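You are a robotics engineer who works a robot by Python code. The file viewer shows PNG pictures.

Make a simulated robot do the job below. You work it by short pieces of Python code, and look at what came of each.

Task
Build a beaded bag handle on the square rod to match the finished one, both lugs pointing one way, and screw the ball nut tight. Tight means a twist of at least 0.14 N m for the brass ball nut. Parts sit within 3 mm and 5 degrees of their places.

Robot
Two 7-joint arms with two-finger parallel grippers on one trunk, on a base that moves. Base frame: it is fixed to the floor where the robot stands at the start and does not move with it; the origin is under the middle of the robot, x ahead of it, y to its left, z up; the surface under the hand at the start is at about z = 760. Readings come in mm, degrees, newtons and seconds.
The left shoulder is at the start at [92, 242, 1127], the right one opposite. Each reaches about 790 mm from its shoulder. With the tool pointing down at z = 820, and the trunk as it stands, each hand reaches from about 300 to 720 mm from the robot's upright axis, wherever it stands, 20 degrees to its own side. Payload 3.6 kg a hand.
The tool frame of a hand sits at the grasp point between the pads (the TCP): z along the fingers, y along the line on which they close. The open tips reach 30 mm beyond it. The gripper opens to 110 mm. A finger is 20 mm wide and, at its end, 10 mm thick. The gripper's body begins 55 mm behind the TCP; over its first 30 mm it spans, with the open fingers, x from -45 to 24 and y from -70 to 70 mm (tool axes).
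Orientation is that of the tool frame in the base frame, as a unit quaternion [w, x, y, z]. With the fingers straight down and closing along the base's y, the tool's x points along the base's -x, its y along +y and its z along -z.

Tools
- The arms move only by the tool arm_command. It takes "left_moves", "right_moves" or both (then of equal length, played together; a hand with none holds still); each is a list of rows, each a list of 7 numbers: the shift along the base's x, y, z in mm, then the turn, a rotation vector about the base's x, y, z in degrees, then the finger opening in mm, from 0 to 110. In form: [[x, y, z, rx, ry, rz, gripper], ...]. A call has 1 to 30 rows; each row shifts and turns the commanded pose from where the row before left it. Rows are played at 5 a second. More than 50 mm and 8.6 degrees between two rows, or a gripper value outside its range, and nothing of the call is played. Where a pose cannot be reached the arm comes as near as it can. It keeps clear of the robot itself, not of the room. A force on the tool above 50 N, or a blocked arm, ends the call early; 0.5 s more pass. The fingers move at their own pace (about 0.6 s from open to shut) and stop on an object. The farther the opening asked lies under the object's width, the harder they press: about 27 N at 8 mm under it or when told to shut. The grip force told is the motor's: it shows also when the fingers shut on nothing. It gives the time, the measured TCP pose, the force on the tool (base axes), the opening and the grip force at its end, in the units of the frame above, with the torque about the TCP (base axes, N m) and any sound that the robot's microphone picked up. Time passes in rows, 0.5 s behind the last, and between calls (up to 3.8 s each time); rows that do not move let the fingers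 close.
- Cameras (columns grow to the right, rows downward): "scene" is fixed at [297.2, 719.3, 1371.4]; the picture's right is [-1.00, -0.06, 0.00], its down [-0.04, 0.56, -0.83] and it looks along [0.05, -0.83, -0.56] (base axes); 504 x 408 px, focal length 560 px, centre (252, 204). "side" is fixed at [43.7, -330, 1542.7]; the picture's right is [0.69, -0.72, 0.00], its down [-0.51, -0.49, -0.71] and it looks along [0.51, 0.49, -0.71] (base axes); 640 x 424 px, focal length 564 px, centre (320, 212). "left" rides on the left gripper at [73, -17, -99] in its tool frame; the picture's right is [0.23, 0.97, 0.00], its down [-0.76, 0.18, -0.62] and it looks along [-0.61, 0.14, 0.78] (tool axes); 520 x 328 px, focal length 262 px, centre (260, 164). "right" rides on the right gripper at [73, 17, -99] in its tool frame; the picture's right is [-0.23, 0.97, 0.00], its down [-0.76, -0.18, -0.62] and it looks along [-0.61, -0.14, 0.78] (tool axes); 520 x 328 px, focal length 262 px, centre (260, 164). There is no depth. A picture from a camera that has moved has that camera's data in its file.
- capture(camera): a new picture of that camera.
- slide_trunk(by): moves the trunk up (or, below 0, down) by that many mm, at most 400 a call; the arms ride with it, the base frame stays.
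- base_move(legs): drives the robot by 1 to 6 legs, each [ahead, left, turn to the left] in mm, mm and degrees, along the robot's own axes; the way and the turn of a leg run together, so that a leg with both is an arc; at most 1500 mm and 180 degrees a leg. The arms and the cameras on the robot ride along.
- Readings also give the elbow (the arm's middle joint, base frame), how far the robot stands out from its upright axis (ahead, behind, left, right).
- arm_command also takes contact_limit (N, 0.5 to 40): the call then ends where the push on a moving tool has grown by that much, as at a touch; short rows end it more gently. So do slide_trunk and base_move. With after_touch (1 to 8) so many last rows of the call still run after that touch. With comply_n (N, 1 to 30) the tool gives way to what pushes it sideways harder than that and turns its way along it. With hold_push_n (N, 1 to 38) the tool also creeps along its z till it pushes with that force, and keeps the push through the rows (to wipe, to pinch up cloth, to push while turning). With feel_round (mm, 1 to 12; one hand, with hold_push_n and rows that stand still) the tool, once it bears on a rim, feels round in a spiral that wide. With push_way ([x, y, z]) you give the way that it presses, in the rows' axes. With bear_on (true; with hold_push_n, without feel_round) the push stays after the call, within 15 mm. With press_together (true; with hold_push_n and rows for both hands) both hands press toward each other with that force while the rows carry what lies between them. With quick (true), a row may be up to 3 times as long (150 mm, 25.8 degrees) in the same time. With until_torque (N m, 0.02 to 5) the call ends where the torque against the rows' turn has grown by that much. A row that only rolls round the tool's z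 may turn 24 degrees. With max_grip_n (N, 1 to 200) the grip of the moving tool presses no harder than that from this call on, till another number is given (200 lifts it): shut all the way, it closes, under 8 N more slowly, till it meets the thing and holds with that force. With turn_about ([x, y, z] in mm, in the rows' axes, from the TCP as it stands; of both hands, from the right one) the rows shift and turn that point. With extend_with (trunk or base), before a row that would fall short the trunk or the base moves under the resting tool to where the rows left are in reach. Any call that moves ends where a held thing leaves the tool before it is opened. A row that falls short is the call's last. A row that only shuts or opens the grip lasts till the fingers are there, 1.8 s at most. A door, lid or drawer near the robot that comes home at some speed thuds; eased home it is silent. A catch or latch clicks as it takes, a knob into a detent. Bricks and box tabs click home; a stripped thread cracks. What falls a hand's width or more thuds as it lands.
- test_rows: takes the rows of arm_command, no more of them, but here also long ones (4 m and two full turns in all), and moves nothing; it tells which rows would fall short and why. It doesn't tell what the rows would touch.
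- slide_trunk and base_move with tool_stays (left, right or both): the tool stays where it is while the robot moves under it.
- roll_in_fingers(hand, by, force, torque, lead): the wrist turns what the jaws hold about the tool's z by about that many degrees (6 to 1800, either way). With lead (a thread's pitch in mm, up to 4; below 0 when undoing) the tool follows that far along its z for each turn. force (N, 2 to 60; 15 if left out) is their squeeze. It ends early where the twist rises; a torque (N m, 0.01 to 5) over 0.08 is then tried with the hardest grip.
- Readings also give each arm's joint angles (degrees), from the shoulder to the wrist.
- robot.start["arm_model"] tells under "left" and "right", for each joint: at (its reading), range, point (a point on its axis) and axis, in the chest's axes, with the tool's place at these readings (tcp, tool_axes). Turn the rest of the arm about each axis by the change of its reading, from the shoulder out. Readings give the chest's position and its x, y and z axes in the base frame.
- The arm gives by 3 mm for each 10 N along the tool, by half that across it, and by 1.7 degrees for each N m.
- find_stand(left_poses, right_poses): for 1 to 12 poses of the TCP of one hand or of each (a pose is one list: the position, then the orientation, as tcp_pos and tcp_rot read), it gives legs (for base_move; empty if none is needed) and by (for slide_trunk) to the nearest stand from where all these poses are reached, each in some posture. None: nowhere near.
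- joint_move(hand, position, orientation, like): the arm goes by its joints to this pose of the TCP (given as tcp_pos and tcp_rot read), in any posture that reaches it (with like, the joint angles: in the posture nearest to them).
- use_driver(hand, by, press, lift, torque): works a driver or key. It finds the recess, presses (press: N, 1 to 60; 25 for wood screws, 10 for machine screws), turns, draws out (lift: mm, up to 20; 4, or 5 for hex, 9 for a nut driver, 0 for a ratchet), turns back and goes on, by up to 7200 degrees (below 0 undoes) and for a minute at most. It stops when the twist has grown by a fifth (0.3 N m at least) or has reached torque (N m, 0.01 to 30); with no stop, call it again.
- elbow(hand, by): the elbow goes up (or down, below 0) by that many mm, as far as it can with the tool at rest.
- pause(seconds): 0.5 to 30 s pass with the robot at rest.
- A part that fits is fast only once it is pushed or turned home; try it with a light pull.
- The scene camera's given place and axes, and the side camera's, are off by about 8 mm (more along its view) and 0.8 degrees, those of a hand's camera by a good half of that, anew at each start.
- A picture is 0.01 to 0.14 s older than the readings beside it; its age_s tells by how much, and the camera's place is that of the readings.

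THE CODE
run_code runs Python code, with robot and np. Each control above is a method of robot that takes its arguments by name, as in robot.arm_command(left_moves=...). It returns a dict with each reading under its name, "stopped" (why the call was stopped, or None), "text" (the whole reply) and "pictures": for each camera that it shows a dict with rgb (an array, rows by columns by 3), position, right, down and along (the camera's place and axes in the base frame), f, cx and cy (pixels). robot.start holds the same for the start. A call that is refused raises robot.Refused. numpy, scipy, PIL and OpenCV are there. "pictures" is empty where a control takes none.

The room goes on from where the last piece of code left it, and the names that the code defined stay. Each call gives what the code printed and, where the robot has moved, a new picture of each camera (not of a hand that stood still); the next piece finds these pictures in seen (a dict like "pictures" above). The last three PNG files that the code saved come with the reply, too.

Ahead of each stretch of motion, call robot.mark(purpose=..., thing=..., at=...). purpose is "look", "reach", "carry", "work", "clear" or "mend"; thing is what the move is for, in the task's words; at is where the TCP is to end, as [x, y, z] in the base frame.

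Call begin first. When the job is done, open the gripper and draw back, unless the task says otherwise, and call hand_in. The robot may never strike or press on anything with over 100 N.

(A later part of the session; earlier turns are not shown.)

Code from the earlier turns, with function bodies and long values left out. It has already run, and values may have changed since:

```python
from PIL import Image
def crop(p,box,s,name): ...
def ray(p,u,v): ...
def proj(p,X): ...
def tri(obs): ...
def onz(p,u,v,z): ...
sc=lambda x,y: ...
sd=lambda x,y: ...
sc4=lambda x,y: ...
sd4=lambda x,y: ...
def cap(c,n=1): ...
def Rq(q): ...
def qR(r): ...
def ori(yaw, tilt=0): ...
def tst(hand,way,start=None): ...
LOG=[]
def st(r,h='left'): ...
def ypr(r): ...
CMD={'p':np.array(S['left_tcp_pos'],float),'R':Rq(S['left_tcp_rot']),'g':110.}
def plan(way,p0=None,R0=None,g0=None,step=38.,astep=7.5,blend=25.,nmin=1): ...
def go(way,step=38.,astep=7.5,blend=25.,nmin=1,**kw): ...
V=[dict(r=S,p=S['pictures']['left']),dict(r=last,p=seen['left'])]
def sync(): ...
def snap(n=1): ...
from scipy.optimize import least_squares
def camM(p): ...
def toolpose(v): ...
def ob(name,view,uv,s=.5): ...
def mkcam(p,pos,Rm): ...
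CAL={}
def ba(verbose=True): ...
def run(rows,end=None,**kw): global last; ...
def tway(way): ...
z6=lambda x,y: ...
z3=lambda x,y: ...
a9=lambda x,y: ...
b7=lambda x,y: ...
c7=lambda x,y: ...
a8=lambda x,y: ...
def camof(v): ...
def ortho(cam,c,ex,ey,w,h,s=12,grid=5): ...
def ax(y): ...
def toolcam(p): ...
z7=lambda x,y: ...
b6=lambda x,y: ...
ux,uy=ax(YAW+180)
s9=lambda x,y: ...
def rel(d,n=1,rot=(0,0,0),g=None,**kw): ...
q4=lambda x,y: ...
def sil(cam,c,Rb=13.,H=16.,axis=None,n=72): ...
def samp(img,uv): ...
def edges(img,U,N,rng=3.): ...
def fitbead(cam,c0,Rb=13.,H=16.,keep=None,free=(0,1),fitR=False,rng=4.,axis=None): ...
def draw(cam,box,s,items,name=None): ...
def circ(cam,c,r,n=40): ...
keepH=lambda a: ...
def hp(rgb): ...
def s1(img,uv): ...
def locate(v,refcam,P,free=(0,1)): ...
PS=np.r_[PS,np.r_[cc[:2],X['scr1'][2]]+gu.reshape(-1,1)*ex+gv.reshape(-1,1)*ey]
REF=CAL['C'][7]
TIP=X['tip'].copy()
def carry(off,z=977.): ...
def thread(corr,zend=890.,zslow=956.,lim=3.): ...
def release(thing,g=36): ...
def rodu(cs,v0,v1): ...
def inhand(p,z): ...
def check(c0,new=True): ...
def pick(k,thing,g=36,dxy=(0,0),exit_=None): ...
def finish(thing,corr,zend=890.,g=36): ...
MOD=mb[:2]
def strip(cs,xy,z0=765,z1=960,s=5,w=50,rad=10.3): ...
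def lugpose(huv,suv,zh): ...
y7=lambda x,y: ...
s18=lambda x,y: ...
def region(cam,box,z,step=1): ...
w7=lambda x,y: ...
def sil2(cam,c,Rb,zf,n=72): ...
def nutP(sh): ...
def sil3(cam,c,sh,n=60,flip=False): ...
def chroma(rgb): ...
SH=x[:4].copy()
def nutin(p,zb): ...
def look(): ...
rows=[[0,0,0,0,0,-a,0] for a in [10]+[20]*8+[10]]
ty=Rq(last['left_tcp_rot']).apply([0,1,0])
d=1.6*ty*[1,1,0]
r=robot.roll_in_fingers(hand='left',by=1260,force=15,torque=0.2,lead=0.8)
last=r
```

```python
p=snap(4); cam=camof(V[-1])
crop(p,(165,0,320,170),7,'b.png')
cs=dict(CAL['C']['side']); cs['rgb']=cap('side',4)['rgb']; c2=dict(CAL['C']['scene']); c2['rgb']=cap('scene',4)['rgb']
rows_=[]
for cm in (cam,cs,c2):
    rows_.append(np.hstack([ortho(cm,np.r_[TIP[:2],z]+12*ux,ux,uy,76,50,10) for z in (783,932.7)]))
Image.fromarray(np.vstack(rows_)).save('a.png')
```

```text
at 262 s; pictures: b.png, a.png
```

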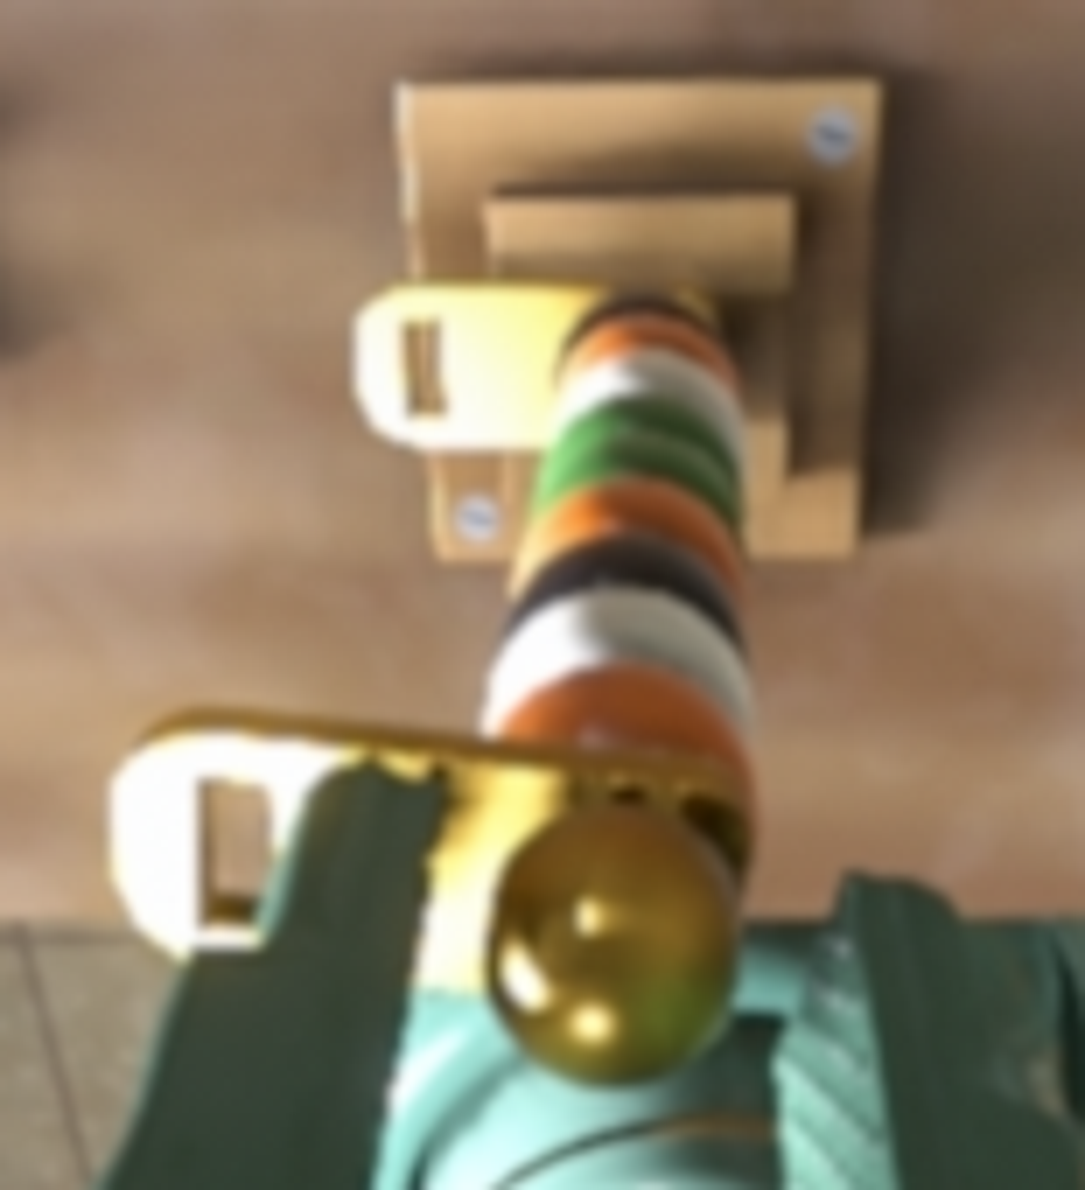

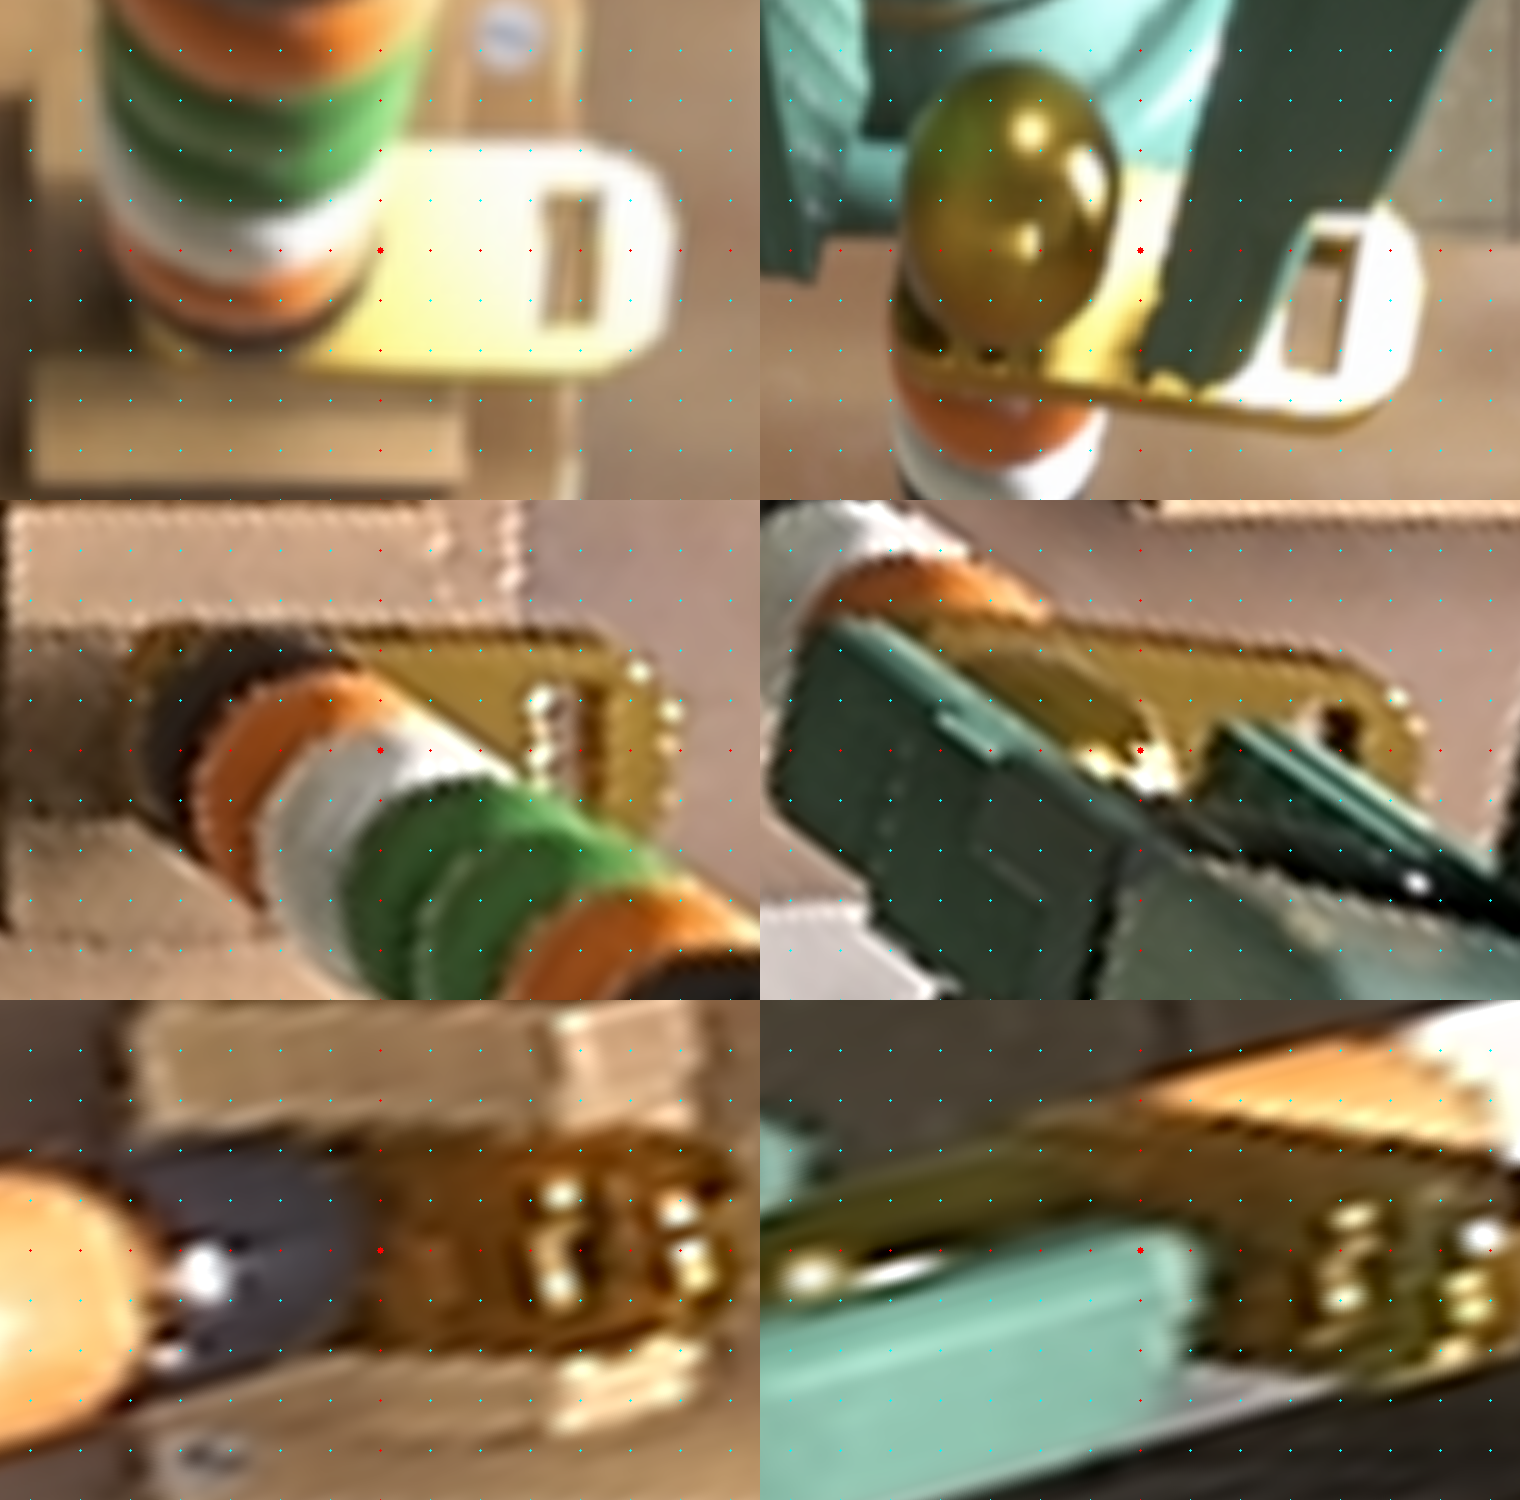

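```python
tc=toolcam(p); t,Rt=toolpose(V[-1])
img=chroma(p['rgb'])
for zb in (33.5,34.5,35.5):
    c=np.array([0,-1,zb])
    # hand-picked outline extremes: top, bottom, left, right
    ext=np.array([803/7,1086/7,165+487/7,165+737/7])
    def f(x):
        U=sil3(tc,np.r_[x[:2],zb],SH,flip=True)[0]; return np.array([U[:,1].min()-x[2],U[:,1].max()+x[2],U[:,0].min()-x[3],U[:,0].max()+x[3]])-ext
    print(zb,least_squares(f,[0,0,0,0]).x.round(2))
# the same picks in the picture where the nut was just gripped
ext=np.array([90+270/11,90+748/11]); U=sil3(tc,[0.2,-.3,32.3],SH,flip=True)[0]; print(U[:,1].min()-ext[0],U[:,1].max()-ext[1])
Image.fromarray(np.hstack([strip(c2,TIP[:2]),strip(c2,MOD),strip(cs,TIP[:2]),strip(cs,MOD)])).save('a.png')
print(ypr(Rt),Rt.apply([1,0,0]),Rt.apply([0,1,0]))
```

```text
33.5 [ 0.02 -0.75  0.58 -0.31]
34.5 [-0.6  -0.65  0.74 -0.16]
35.5 [-1.21 -0.54  0.89 -0.02]
1.654256743482776 -2.2589943694388808
[154.65673556  -0.86289138  -0.18908841] [ 0.9036571  -0.42799188 -0.01505973] [-0.42808301 -0.9037334  -0.00329984]
at 262 s; pictures: a.png
```

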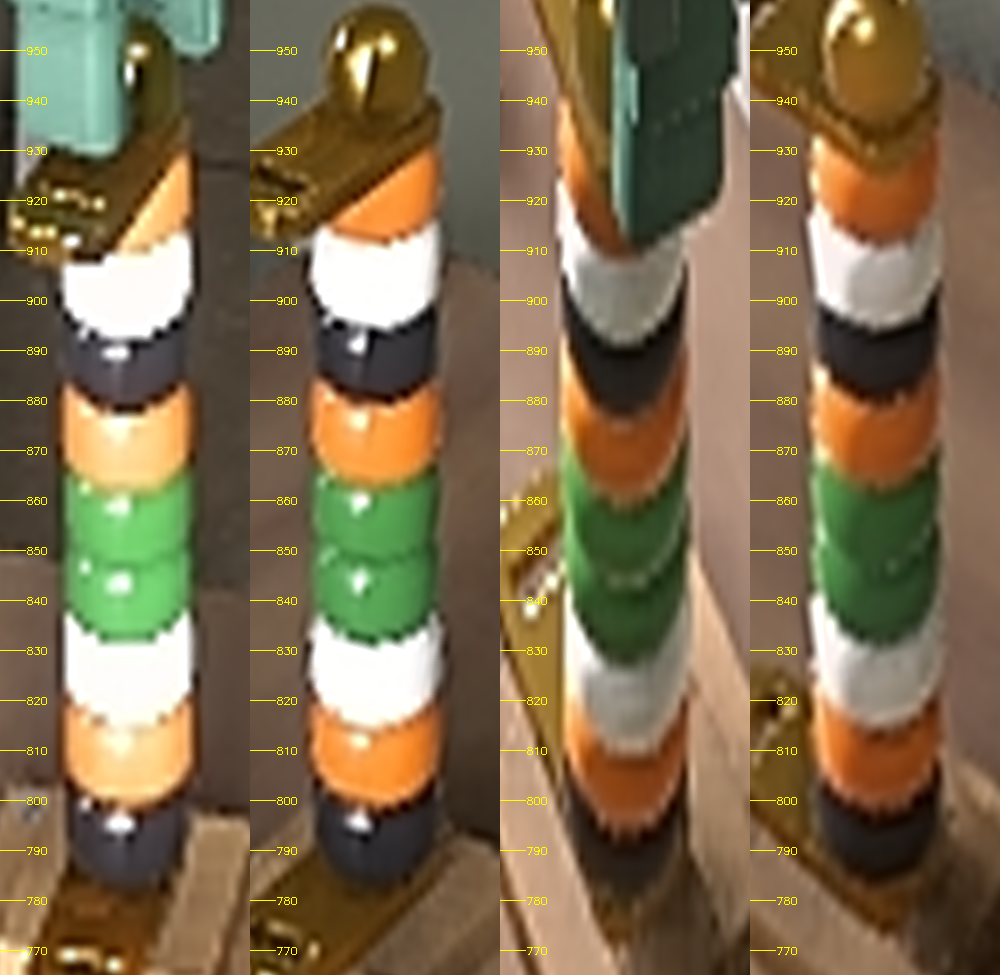

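```python
robot.mark(purpose='work',thing='ball nut',at=[329,-55,966])
sync(); Rv=ori(ypr(Rt)[0]); nutw=Rt.apply([-0.4,-0.35,27]); d=nutw-Rv.apply([0,0,27])+[0,0,-2.]
rv=(Rv*Rt.inv()).as_rotvec(degrees=True); print(d,rv)
r=run([[*map(float,d),*map(float,rv),31],[0,0,0,0,0,0,31],[0,0,0,0,0,0,0],[0,0,0,0,0,0,0]])
y0=ypr(Rq(r['left_tcp_rot']))[0]
r=run([[0,0,0,0,0,-1.5,0]]*14,until_torque=0.24)
print('turned',y0-ypr(Rq(r['left_tcp_rot']))[0])
look()
```

```text
[-0.54097101  0.74207921 -1.98961224] [-0.54023928 -0.6989097   0.00142386]
t 263.1 pos [329.7, -53.8, 964.8] ypr [154.82   0.2   -0.16] F [-0.5, -0.2, 0.2] M [0.03, 0.01, 0.04] w 18.7 gf 26.9 stop None
   > left joints allow a turn about the tool's z of: [150.0, -290.0]
t 264.0 pos [330.1, -54.2, 964.8] ypr [ 1.5387e+02  9.0000e-02 -1.4000e-01] F [-0.8, -0.6, 2.0] M [0.0, 0.08, 0.0] w 18.7 gf 27.0 stop stopped in row 3 (left hand): the torque grew by the amount asked; the commanded pose is now the measured one
   > left joints allow a turn about the tool's z of: [140.0, -290.0]
   > stopped in row 3 (left hand): the torque grew by the amount asked; the commanded pose is now the measured one
turned 0.9445958400984011
cam-derived [328.1 -52.5 965. ]
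at 264 s; pictures: scene, left, side, a.png, b.png
```

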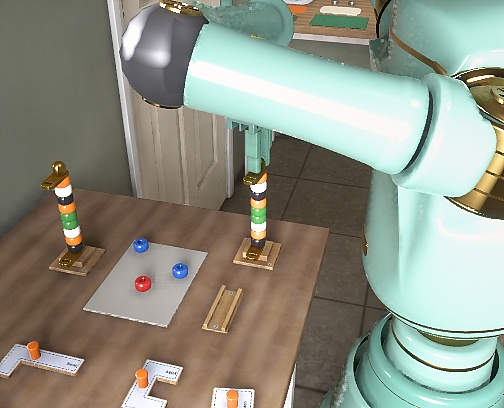

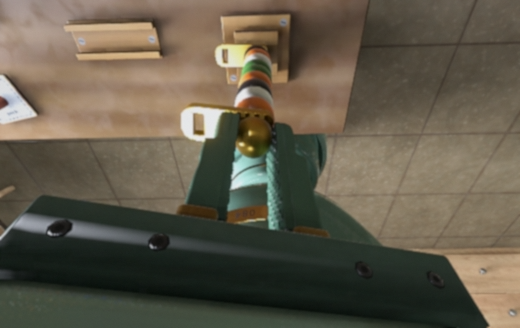

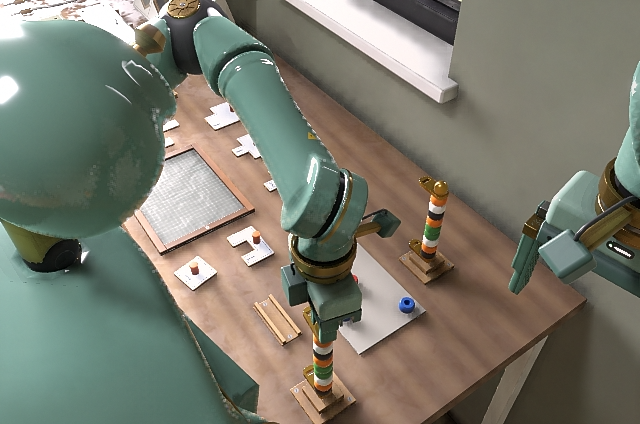

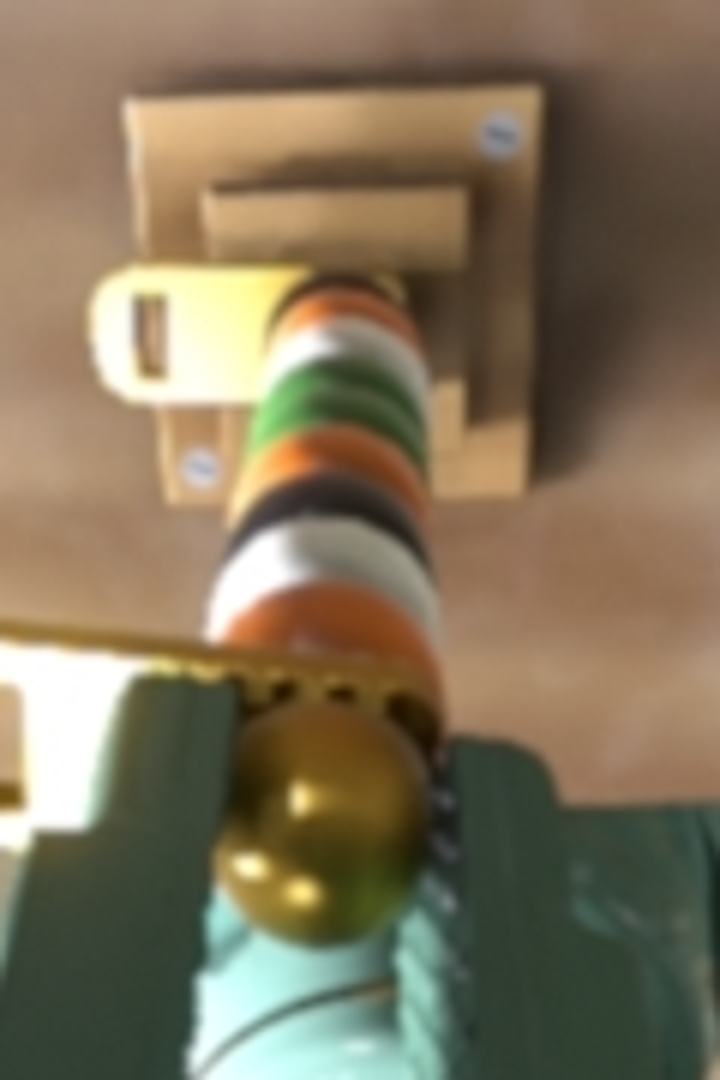

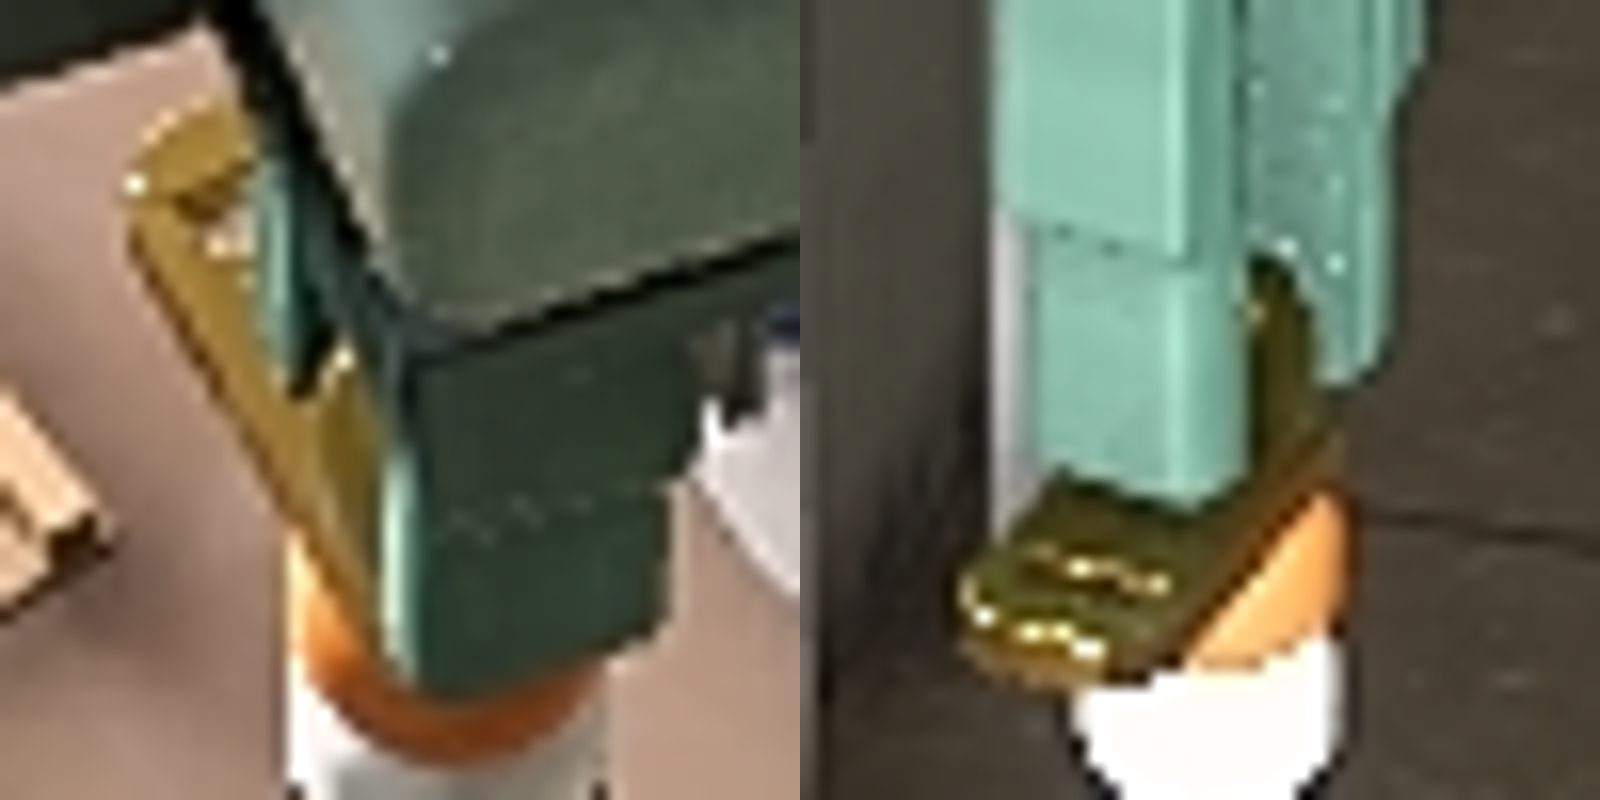

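```python
sync(); y0=ypr(CMD['R'])[0]-360; YL=-109.5; lx,ly=ax(YL+180); P_AX=CMD['p'].copy()
robot.mark(purpose='mend',thing='second lug',at=[float(q) for q in P_AX+20*lx+[0,0,-8.5]])
rows=[[0,0,0,0,0,0,34],[0,0,2,0,0,0,34]]+[[0,0,0,0,0,(YL-y0)*a,34] for a in (.12,.19,.19,.19,.19,.12)]
d=20*lx+[0,0,-10.5]
rows+=[[*map(float,d*[.45,.45,.2]),0,0,0,34],[*map(float,d*[.4,.4,.4]),0,0,0,34],[*map(float,d*[.15,.15,.4]),0,0,0,34]]
t=robot.test_rows(left_moves=rows)['text']; print(t); assert t.startswith('every')
r=run(rows)
p=snap(4); cam=camof(V[-1]); d,q=locate(V[-1],REF,PS); print(d,q); cam['position']=cam['position']+d
crop(p,(195,0,325,200),6,'b.png')
cs=dict(CAL['C']['side']); cs['rgb']=cap('side',4)['rgb']; c2=dict(CAL['C']['scene']); c2['rgb']=cap('scene',4)['rgb']
Image.fromarray(np.vstack([np.hstack([ortho(cm,np.r_[TIP[:2],z]+12*ux,ux,uy,76,44,10) for z in (783,932.)]) for cm in (cam,cs,c2)])).save('a.png')
```

```text
every row is in reach
t 266.9 pos [334.8, -34.7, 957.2] ypr [-1.0979e+02  7.0000e-02 -9.0000e-02] F [-0.5, 0.0, 0.1] M [0.01, -0.04, 0.01] w 33.7 gf 0.0 stop None
   > left joints allow a turn about the tool's z of: [240.0, -200.0]
[ 0.35195817 -0.23039491  0.        ] 0.9531153396964552
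at 267 s; pictures: scene, left, side, b.png, a.png
```

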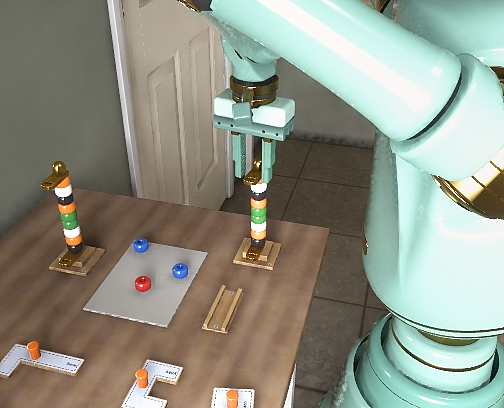

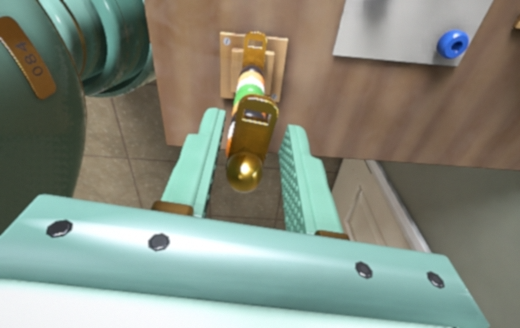

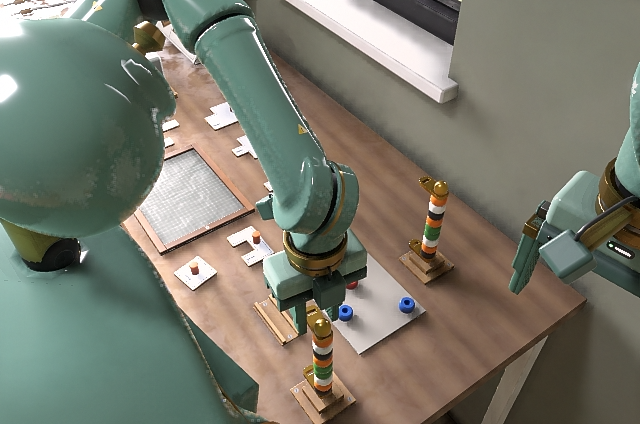

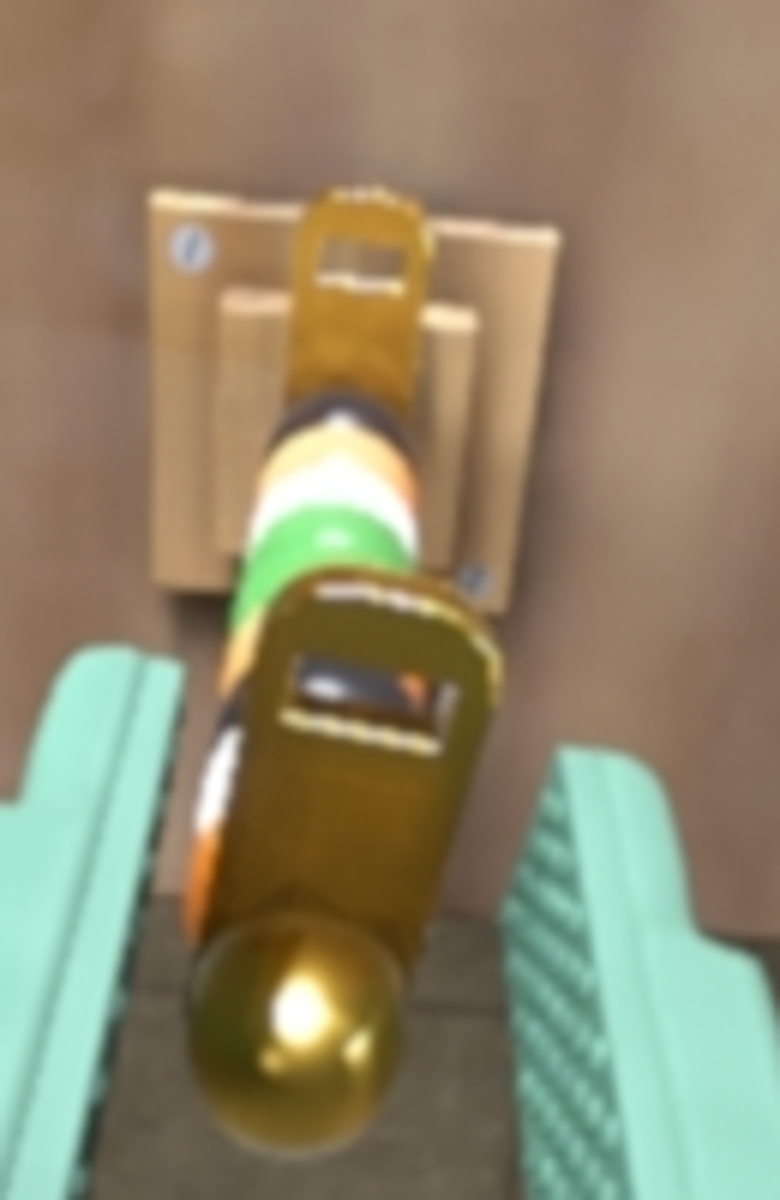

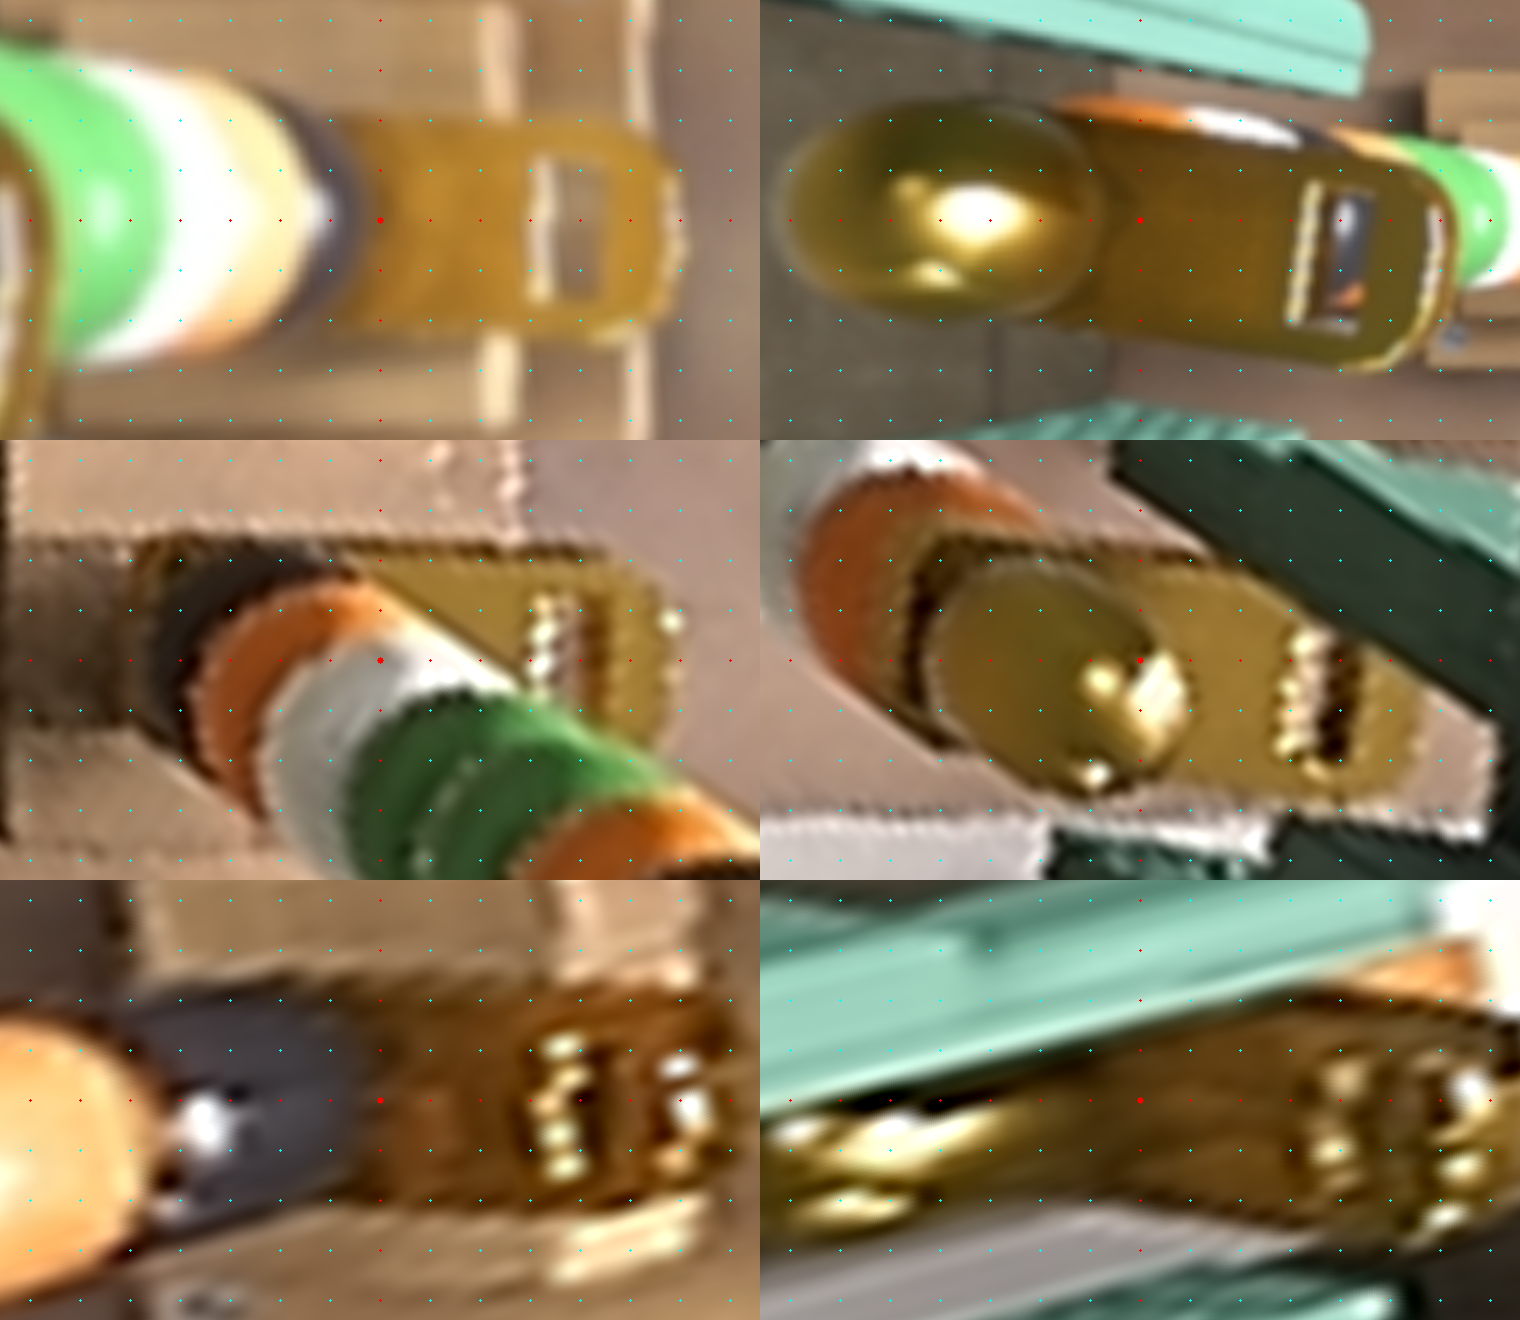

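```python
def lugfit(cam,z,a0,xr,c0=None,sides=(1,-1)):
    """heading (deg off the stand's) and sideways offset of a lug from its long edges"""
    img=cam['rgb'].astype(float); x=np.array([a0,0.,11.]); o=np.r_[TIP[:2],z]
    def P(x,s):
        e,n=ax(78.5+x[0]); return o+np.outer(np.linspace(*xr,25),e)+(x[1]+s*x[2])*n
    for it in range(3):
        D=[]
        for s in sides:
            U=proj(cam,P(x,s)); tdir=U[-1]-U[0]; N=np.array([-tdir[1],tdir[0]])/np.linalg.norm(tdir); N=np.tile(N,(len(U),1))
            E,g=edges(img,U,N,2.5 if it==0 else 1.5); D.append((s,E,N))
        f=lambda x:np.r_[np.concatenate([((proj(cam,P(x,s))-E)*N).sum(1) for s,E,N in D]),(x[2]-11)*.5]
        r_=least_squares(f,x,loss='cauchy',f_scale=.3); x=r_.x
    return x.round(2),round(float(np.median(np.abs(r_.fun))),2),np.vstack([d_[1] for d_ in D])
def both(top0,cam):
    a=lugfit(cam,783,-1,(11,33)); b=lugfit(cam,932,top0,(10,33)); print('bottom',a[:2],'top',b[:2],'diff',(b[0][0]-a[0][0]).round(2))
    draw(cam,(195,0,325,200),6,[(a[2],(255,0,0)),(b[2],(0,255,255))],'b.png'); return a[0],b[0]
a,b=both(-8,cam)
t,Rt=toolpose(V[-1]); t=t+d
e,n=ax(78.5+b[0]); mid=np.r_[TIP[:2],932]+20*e+b[1]*n; axis_=np.r_[TIP[:2],932]+b[1]*n
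print('lug mid in tool',Rt.inv().apply(mid-t).round(2),'axis in tool',Rt.inv().apply(axis_-t).round(2),ypr(Rt))
sl=tri([(cam,195+368/6,700/6),(cs,*proj(cs,np.r_[TIP[:2],932]+(12+(1328-1140)/10)*ux+(660-697)/10*uy))]); print('slot',sl)
```

```text
bottom (array([-1.91,  0.09, 10.82]), 0.11) top (array([-8.96,  0.87, 10.66]), 0.1) diff -7.05
lug mid in tool [ 0.92 -1.08 25.2 ] axis in tool [-19.08  -1.29  25.17] [-1.09874645e+02  8.70733444e-02 -1.38485938e-02]
slot (array([338.2752806 , -22.86623259, 931.29455885]), [array([0.2, 0.1]), array([-0.1,  0. ])])
at 267 s; pictures: b.png
```

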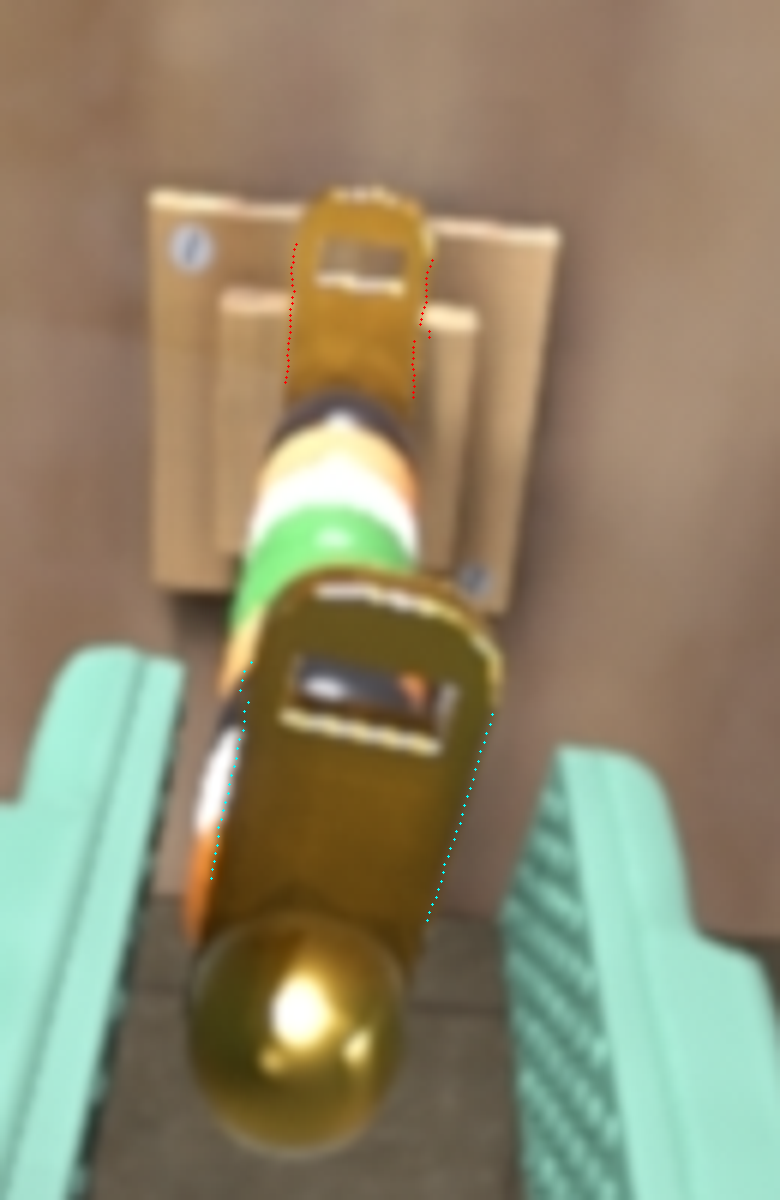

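```python
d=Rt.apply([0,-0.8,1.0])
r=run([[*map(float,d),0,0,-0.5,34],[0,0,0,0,0,0,34],[0,0,0,0,0,0,0],[0,0,0,0,0,0,0]])
y0=ypr(Rq(r['left_tcp_rot']))[0]
AXV=[float(q) for q in Rq(r['left_tcp_rot']).apply([-19.1,0,0])]
r=run([[0,0,0,0,0,1.0,0]]*8+[[0,0,0,0,0,0,0]],turn_about=AXV,until_torque=0.6)
print('turned',ypr(Rq(r['left_tcp_rot']))[0]-y0)
def meas(top0):
    global cam,cs,c2
    p=snap(4); cam=camof(V[-1]); d,q=locate(V[-1],REF,PS); print(d.round(2),round(q,3)); cam['position']=cam['position']+d
    cs=dict(CAL['C']['side']); cs['rgb']=cap('side',4)['rgb']; c2=dict(CAL['C']['scene']); c2['rgb']=cap('scene',4)['rgb']
    Image.fromarray(np.vstack([np.hstack([ortho(cm,np.r_[TIP[:2],z]+12*ux,ux,uy,76,44,10) for z in (783,931.6)]) for cm in (cam,cs)])).save('a.png')
    return both(top0,cam)
a,b=meas(-9+ypr(Rq(r['left_tcp_rot']))[0]-y0)
```

```text
t 268.0 pos [335.3, -35.0, 954.2] ypr [-1.1011e+02 -3.0000e-02 -1.6000e-01] F [-0.1, 0.0, 0.4] M [-0.02, -0.01, 0.02] w 21.4 gf 27.2 stop None
   > left joints allow a turn about the tool's z of: [240.0, -200.0]
t 270.3 pos [331.4, -34.0, 955.5] ypr [-1.0209e+02 -3.0000e-02 -3.2000e-01] F [0.1, -0.2, 0.4] M [0.03, -0.04, -0.07] w 21.0 gf 26.5 stop None
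   > left joints allow a turn about the tool's z of: [250.0, -190.0]
turned 8.019779619524542
[0.45 0.4  0.  ] 0.974
bottom (array([ 0.74,  0.76, 10.66]), 0.11) top (array([ 1.94, -0.35, 10.61]), 0.2) diff 1.2
at 270 s; pictures: scene, left, side, a.png, b.png
```

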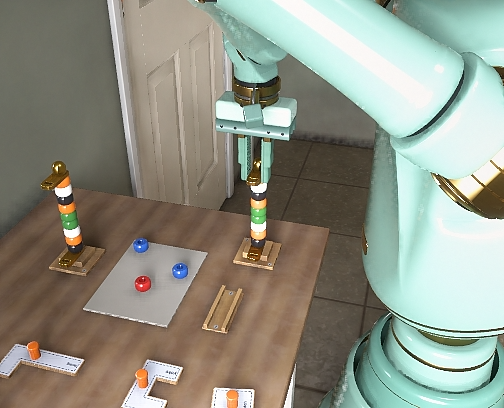

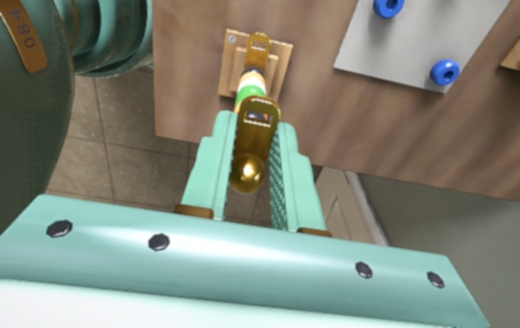

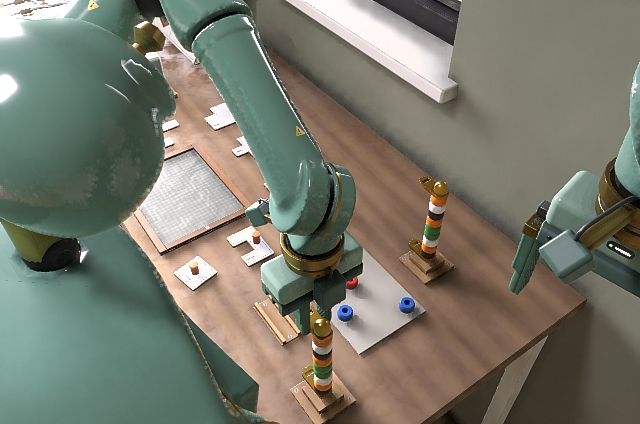

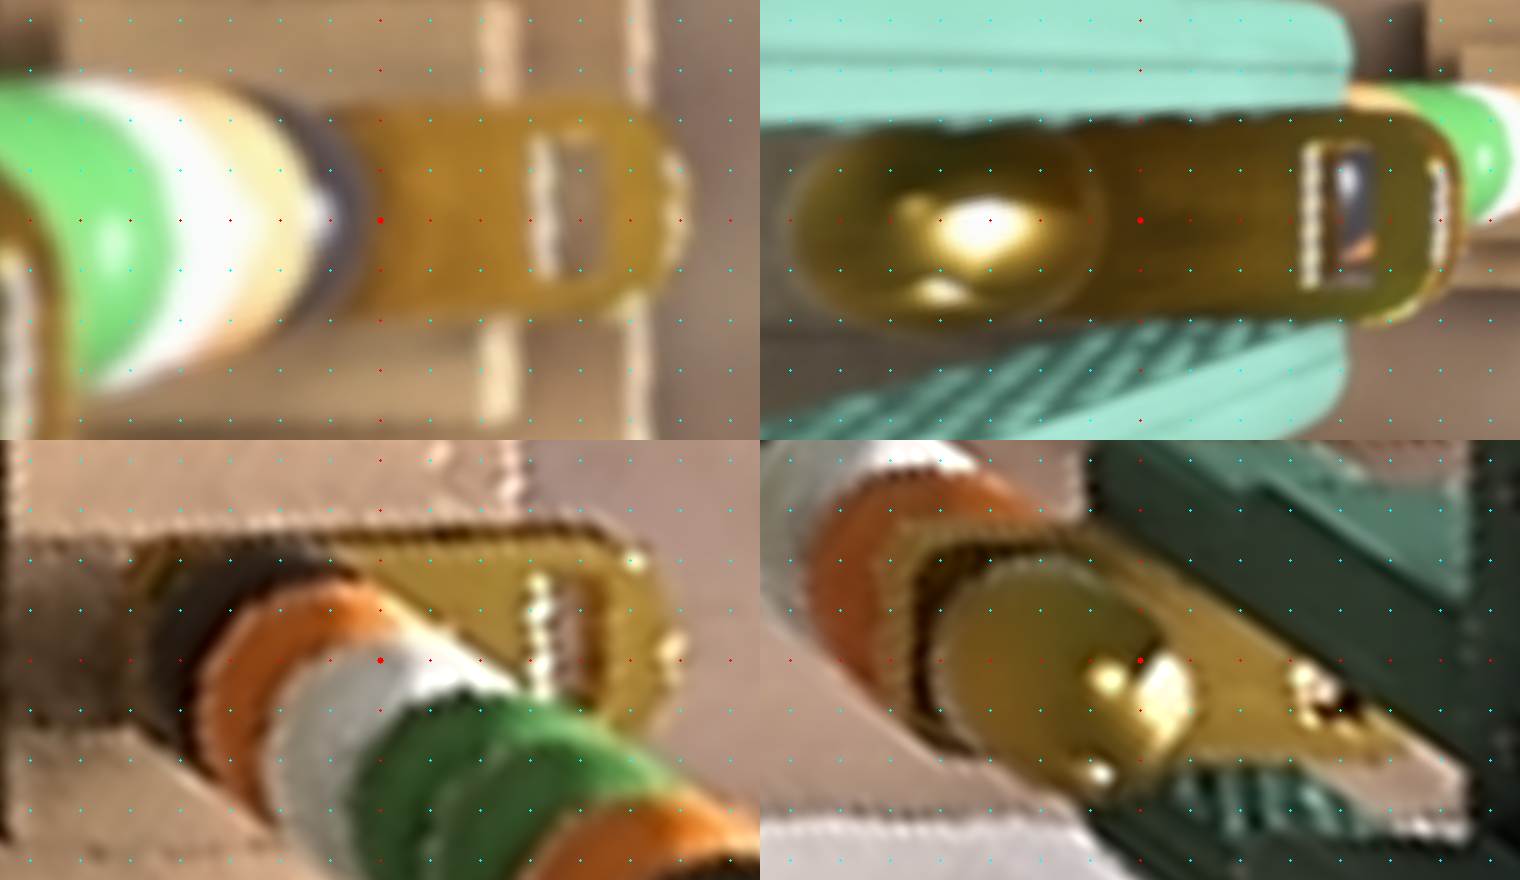

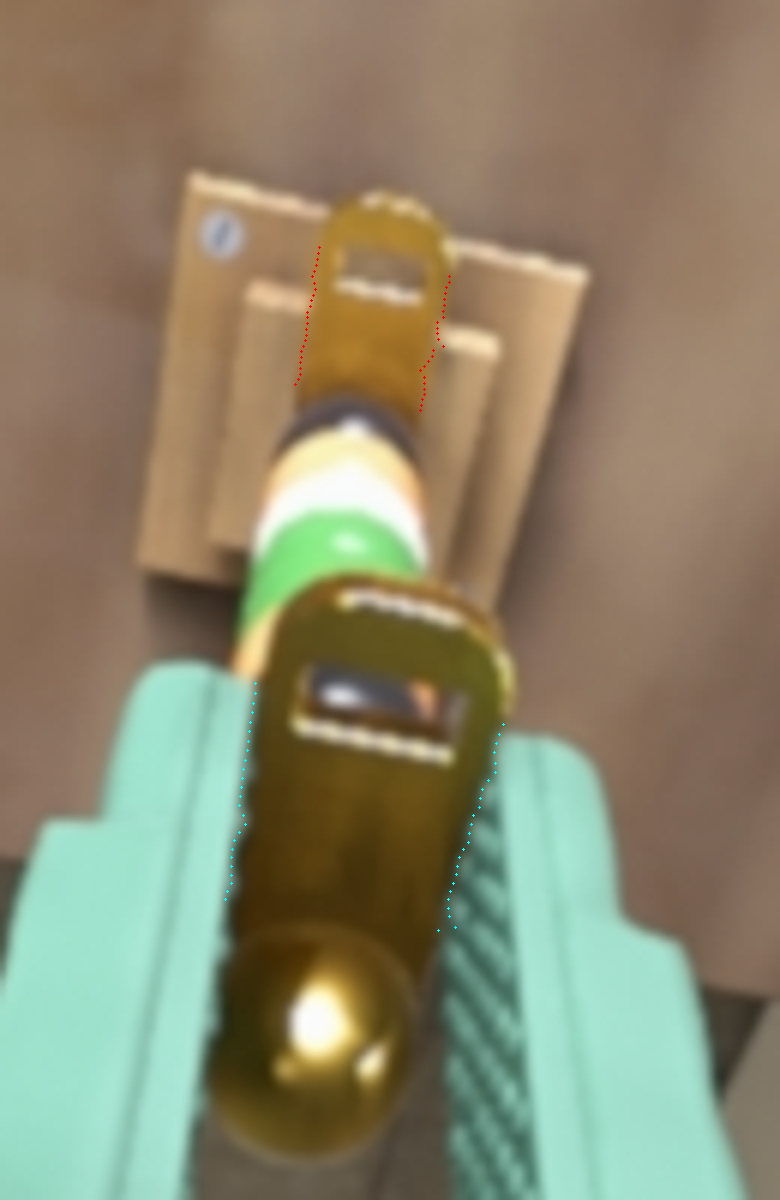

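```python
AXV=[float(q) for q in Rq(last['left_tcp_rot']).apply([-19.1,0,0])]
r=run([[0,0,0,0,0,0.8,0]]*3+[[0,0,0,0,0,0,0]],turn_about=AXV,until_torque=0.3)
r=run([[0,0,0,0,0,0,33],[0,0,0,0,0,0,33]])
a,b=meas(1.5)
print('side cam: bottom',lugfit(cs,783,1,(12,33),sides=(1,))[:2],'top',lugfit(cs,931.6,1,(5,30),sides=(-1,))[:2])
```

```text
t 271.2 pos [331.4, -34.3, 955.5] ypr [-9.998e+01  7.000e-02 -9.000e-02] F [0.5, -0.9, 0.0] M [0.01, -0.02, -0.09] w 21.0 gf 27.2 stop None
   > left joints allow a turn about the tool's z of: [250.0, -190.0]
t 272.0 pos [331.4, -33.3, 957.2] ypr [-9.982e+01  7.000e-02 -9.000e-02] F [0.7, 0.2, -0.1] M [-0.01, 0.02, -0.04] w 33.2 gf 0.1 stop None
   > left joints allow a turn about the tool's z of: [250.0, -190.0]
[-0.23  0.55  0.  ] 0.97
bottom (array([ 1.18,  0.66, 10.66]), 0.18) top (array([ 1.11,  0.69, 10.76]), 0.09) diff -0.07
side cam: bottom (array([ 2.42,  1.8 , 11.  ]), 0.1) top (array([ 1.97, -3.46, 11.  ]), 0.31)
at 272 s; pictures: scene, left, side, a.png, b.png
```

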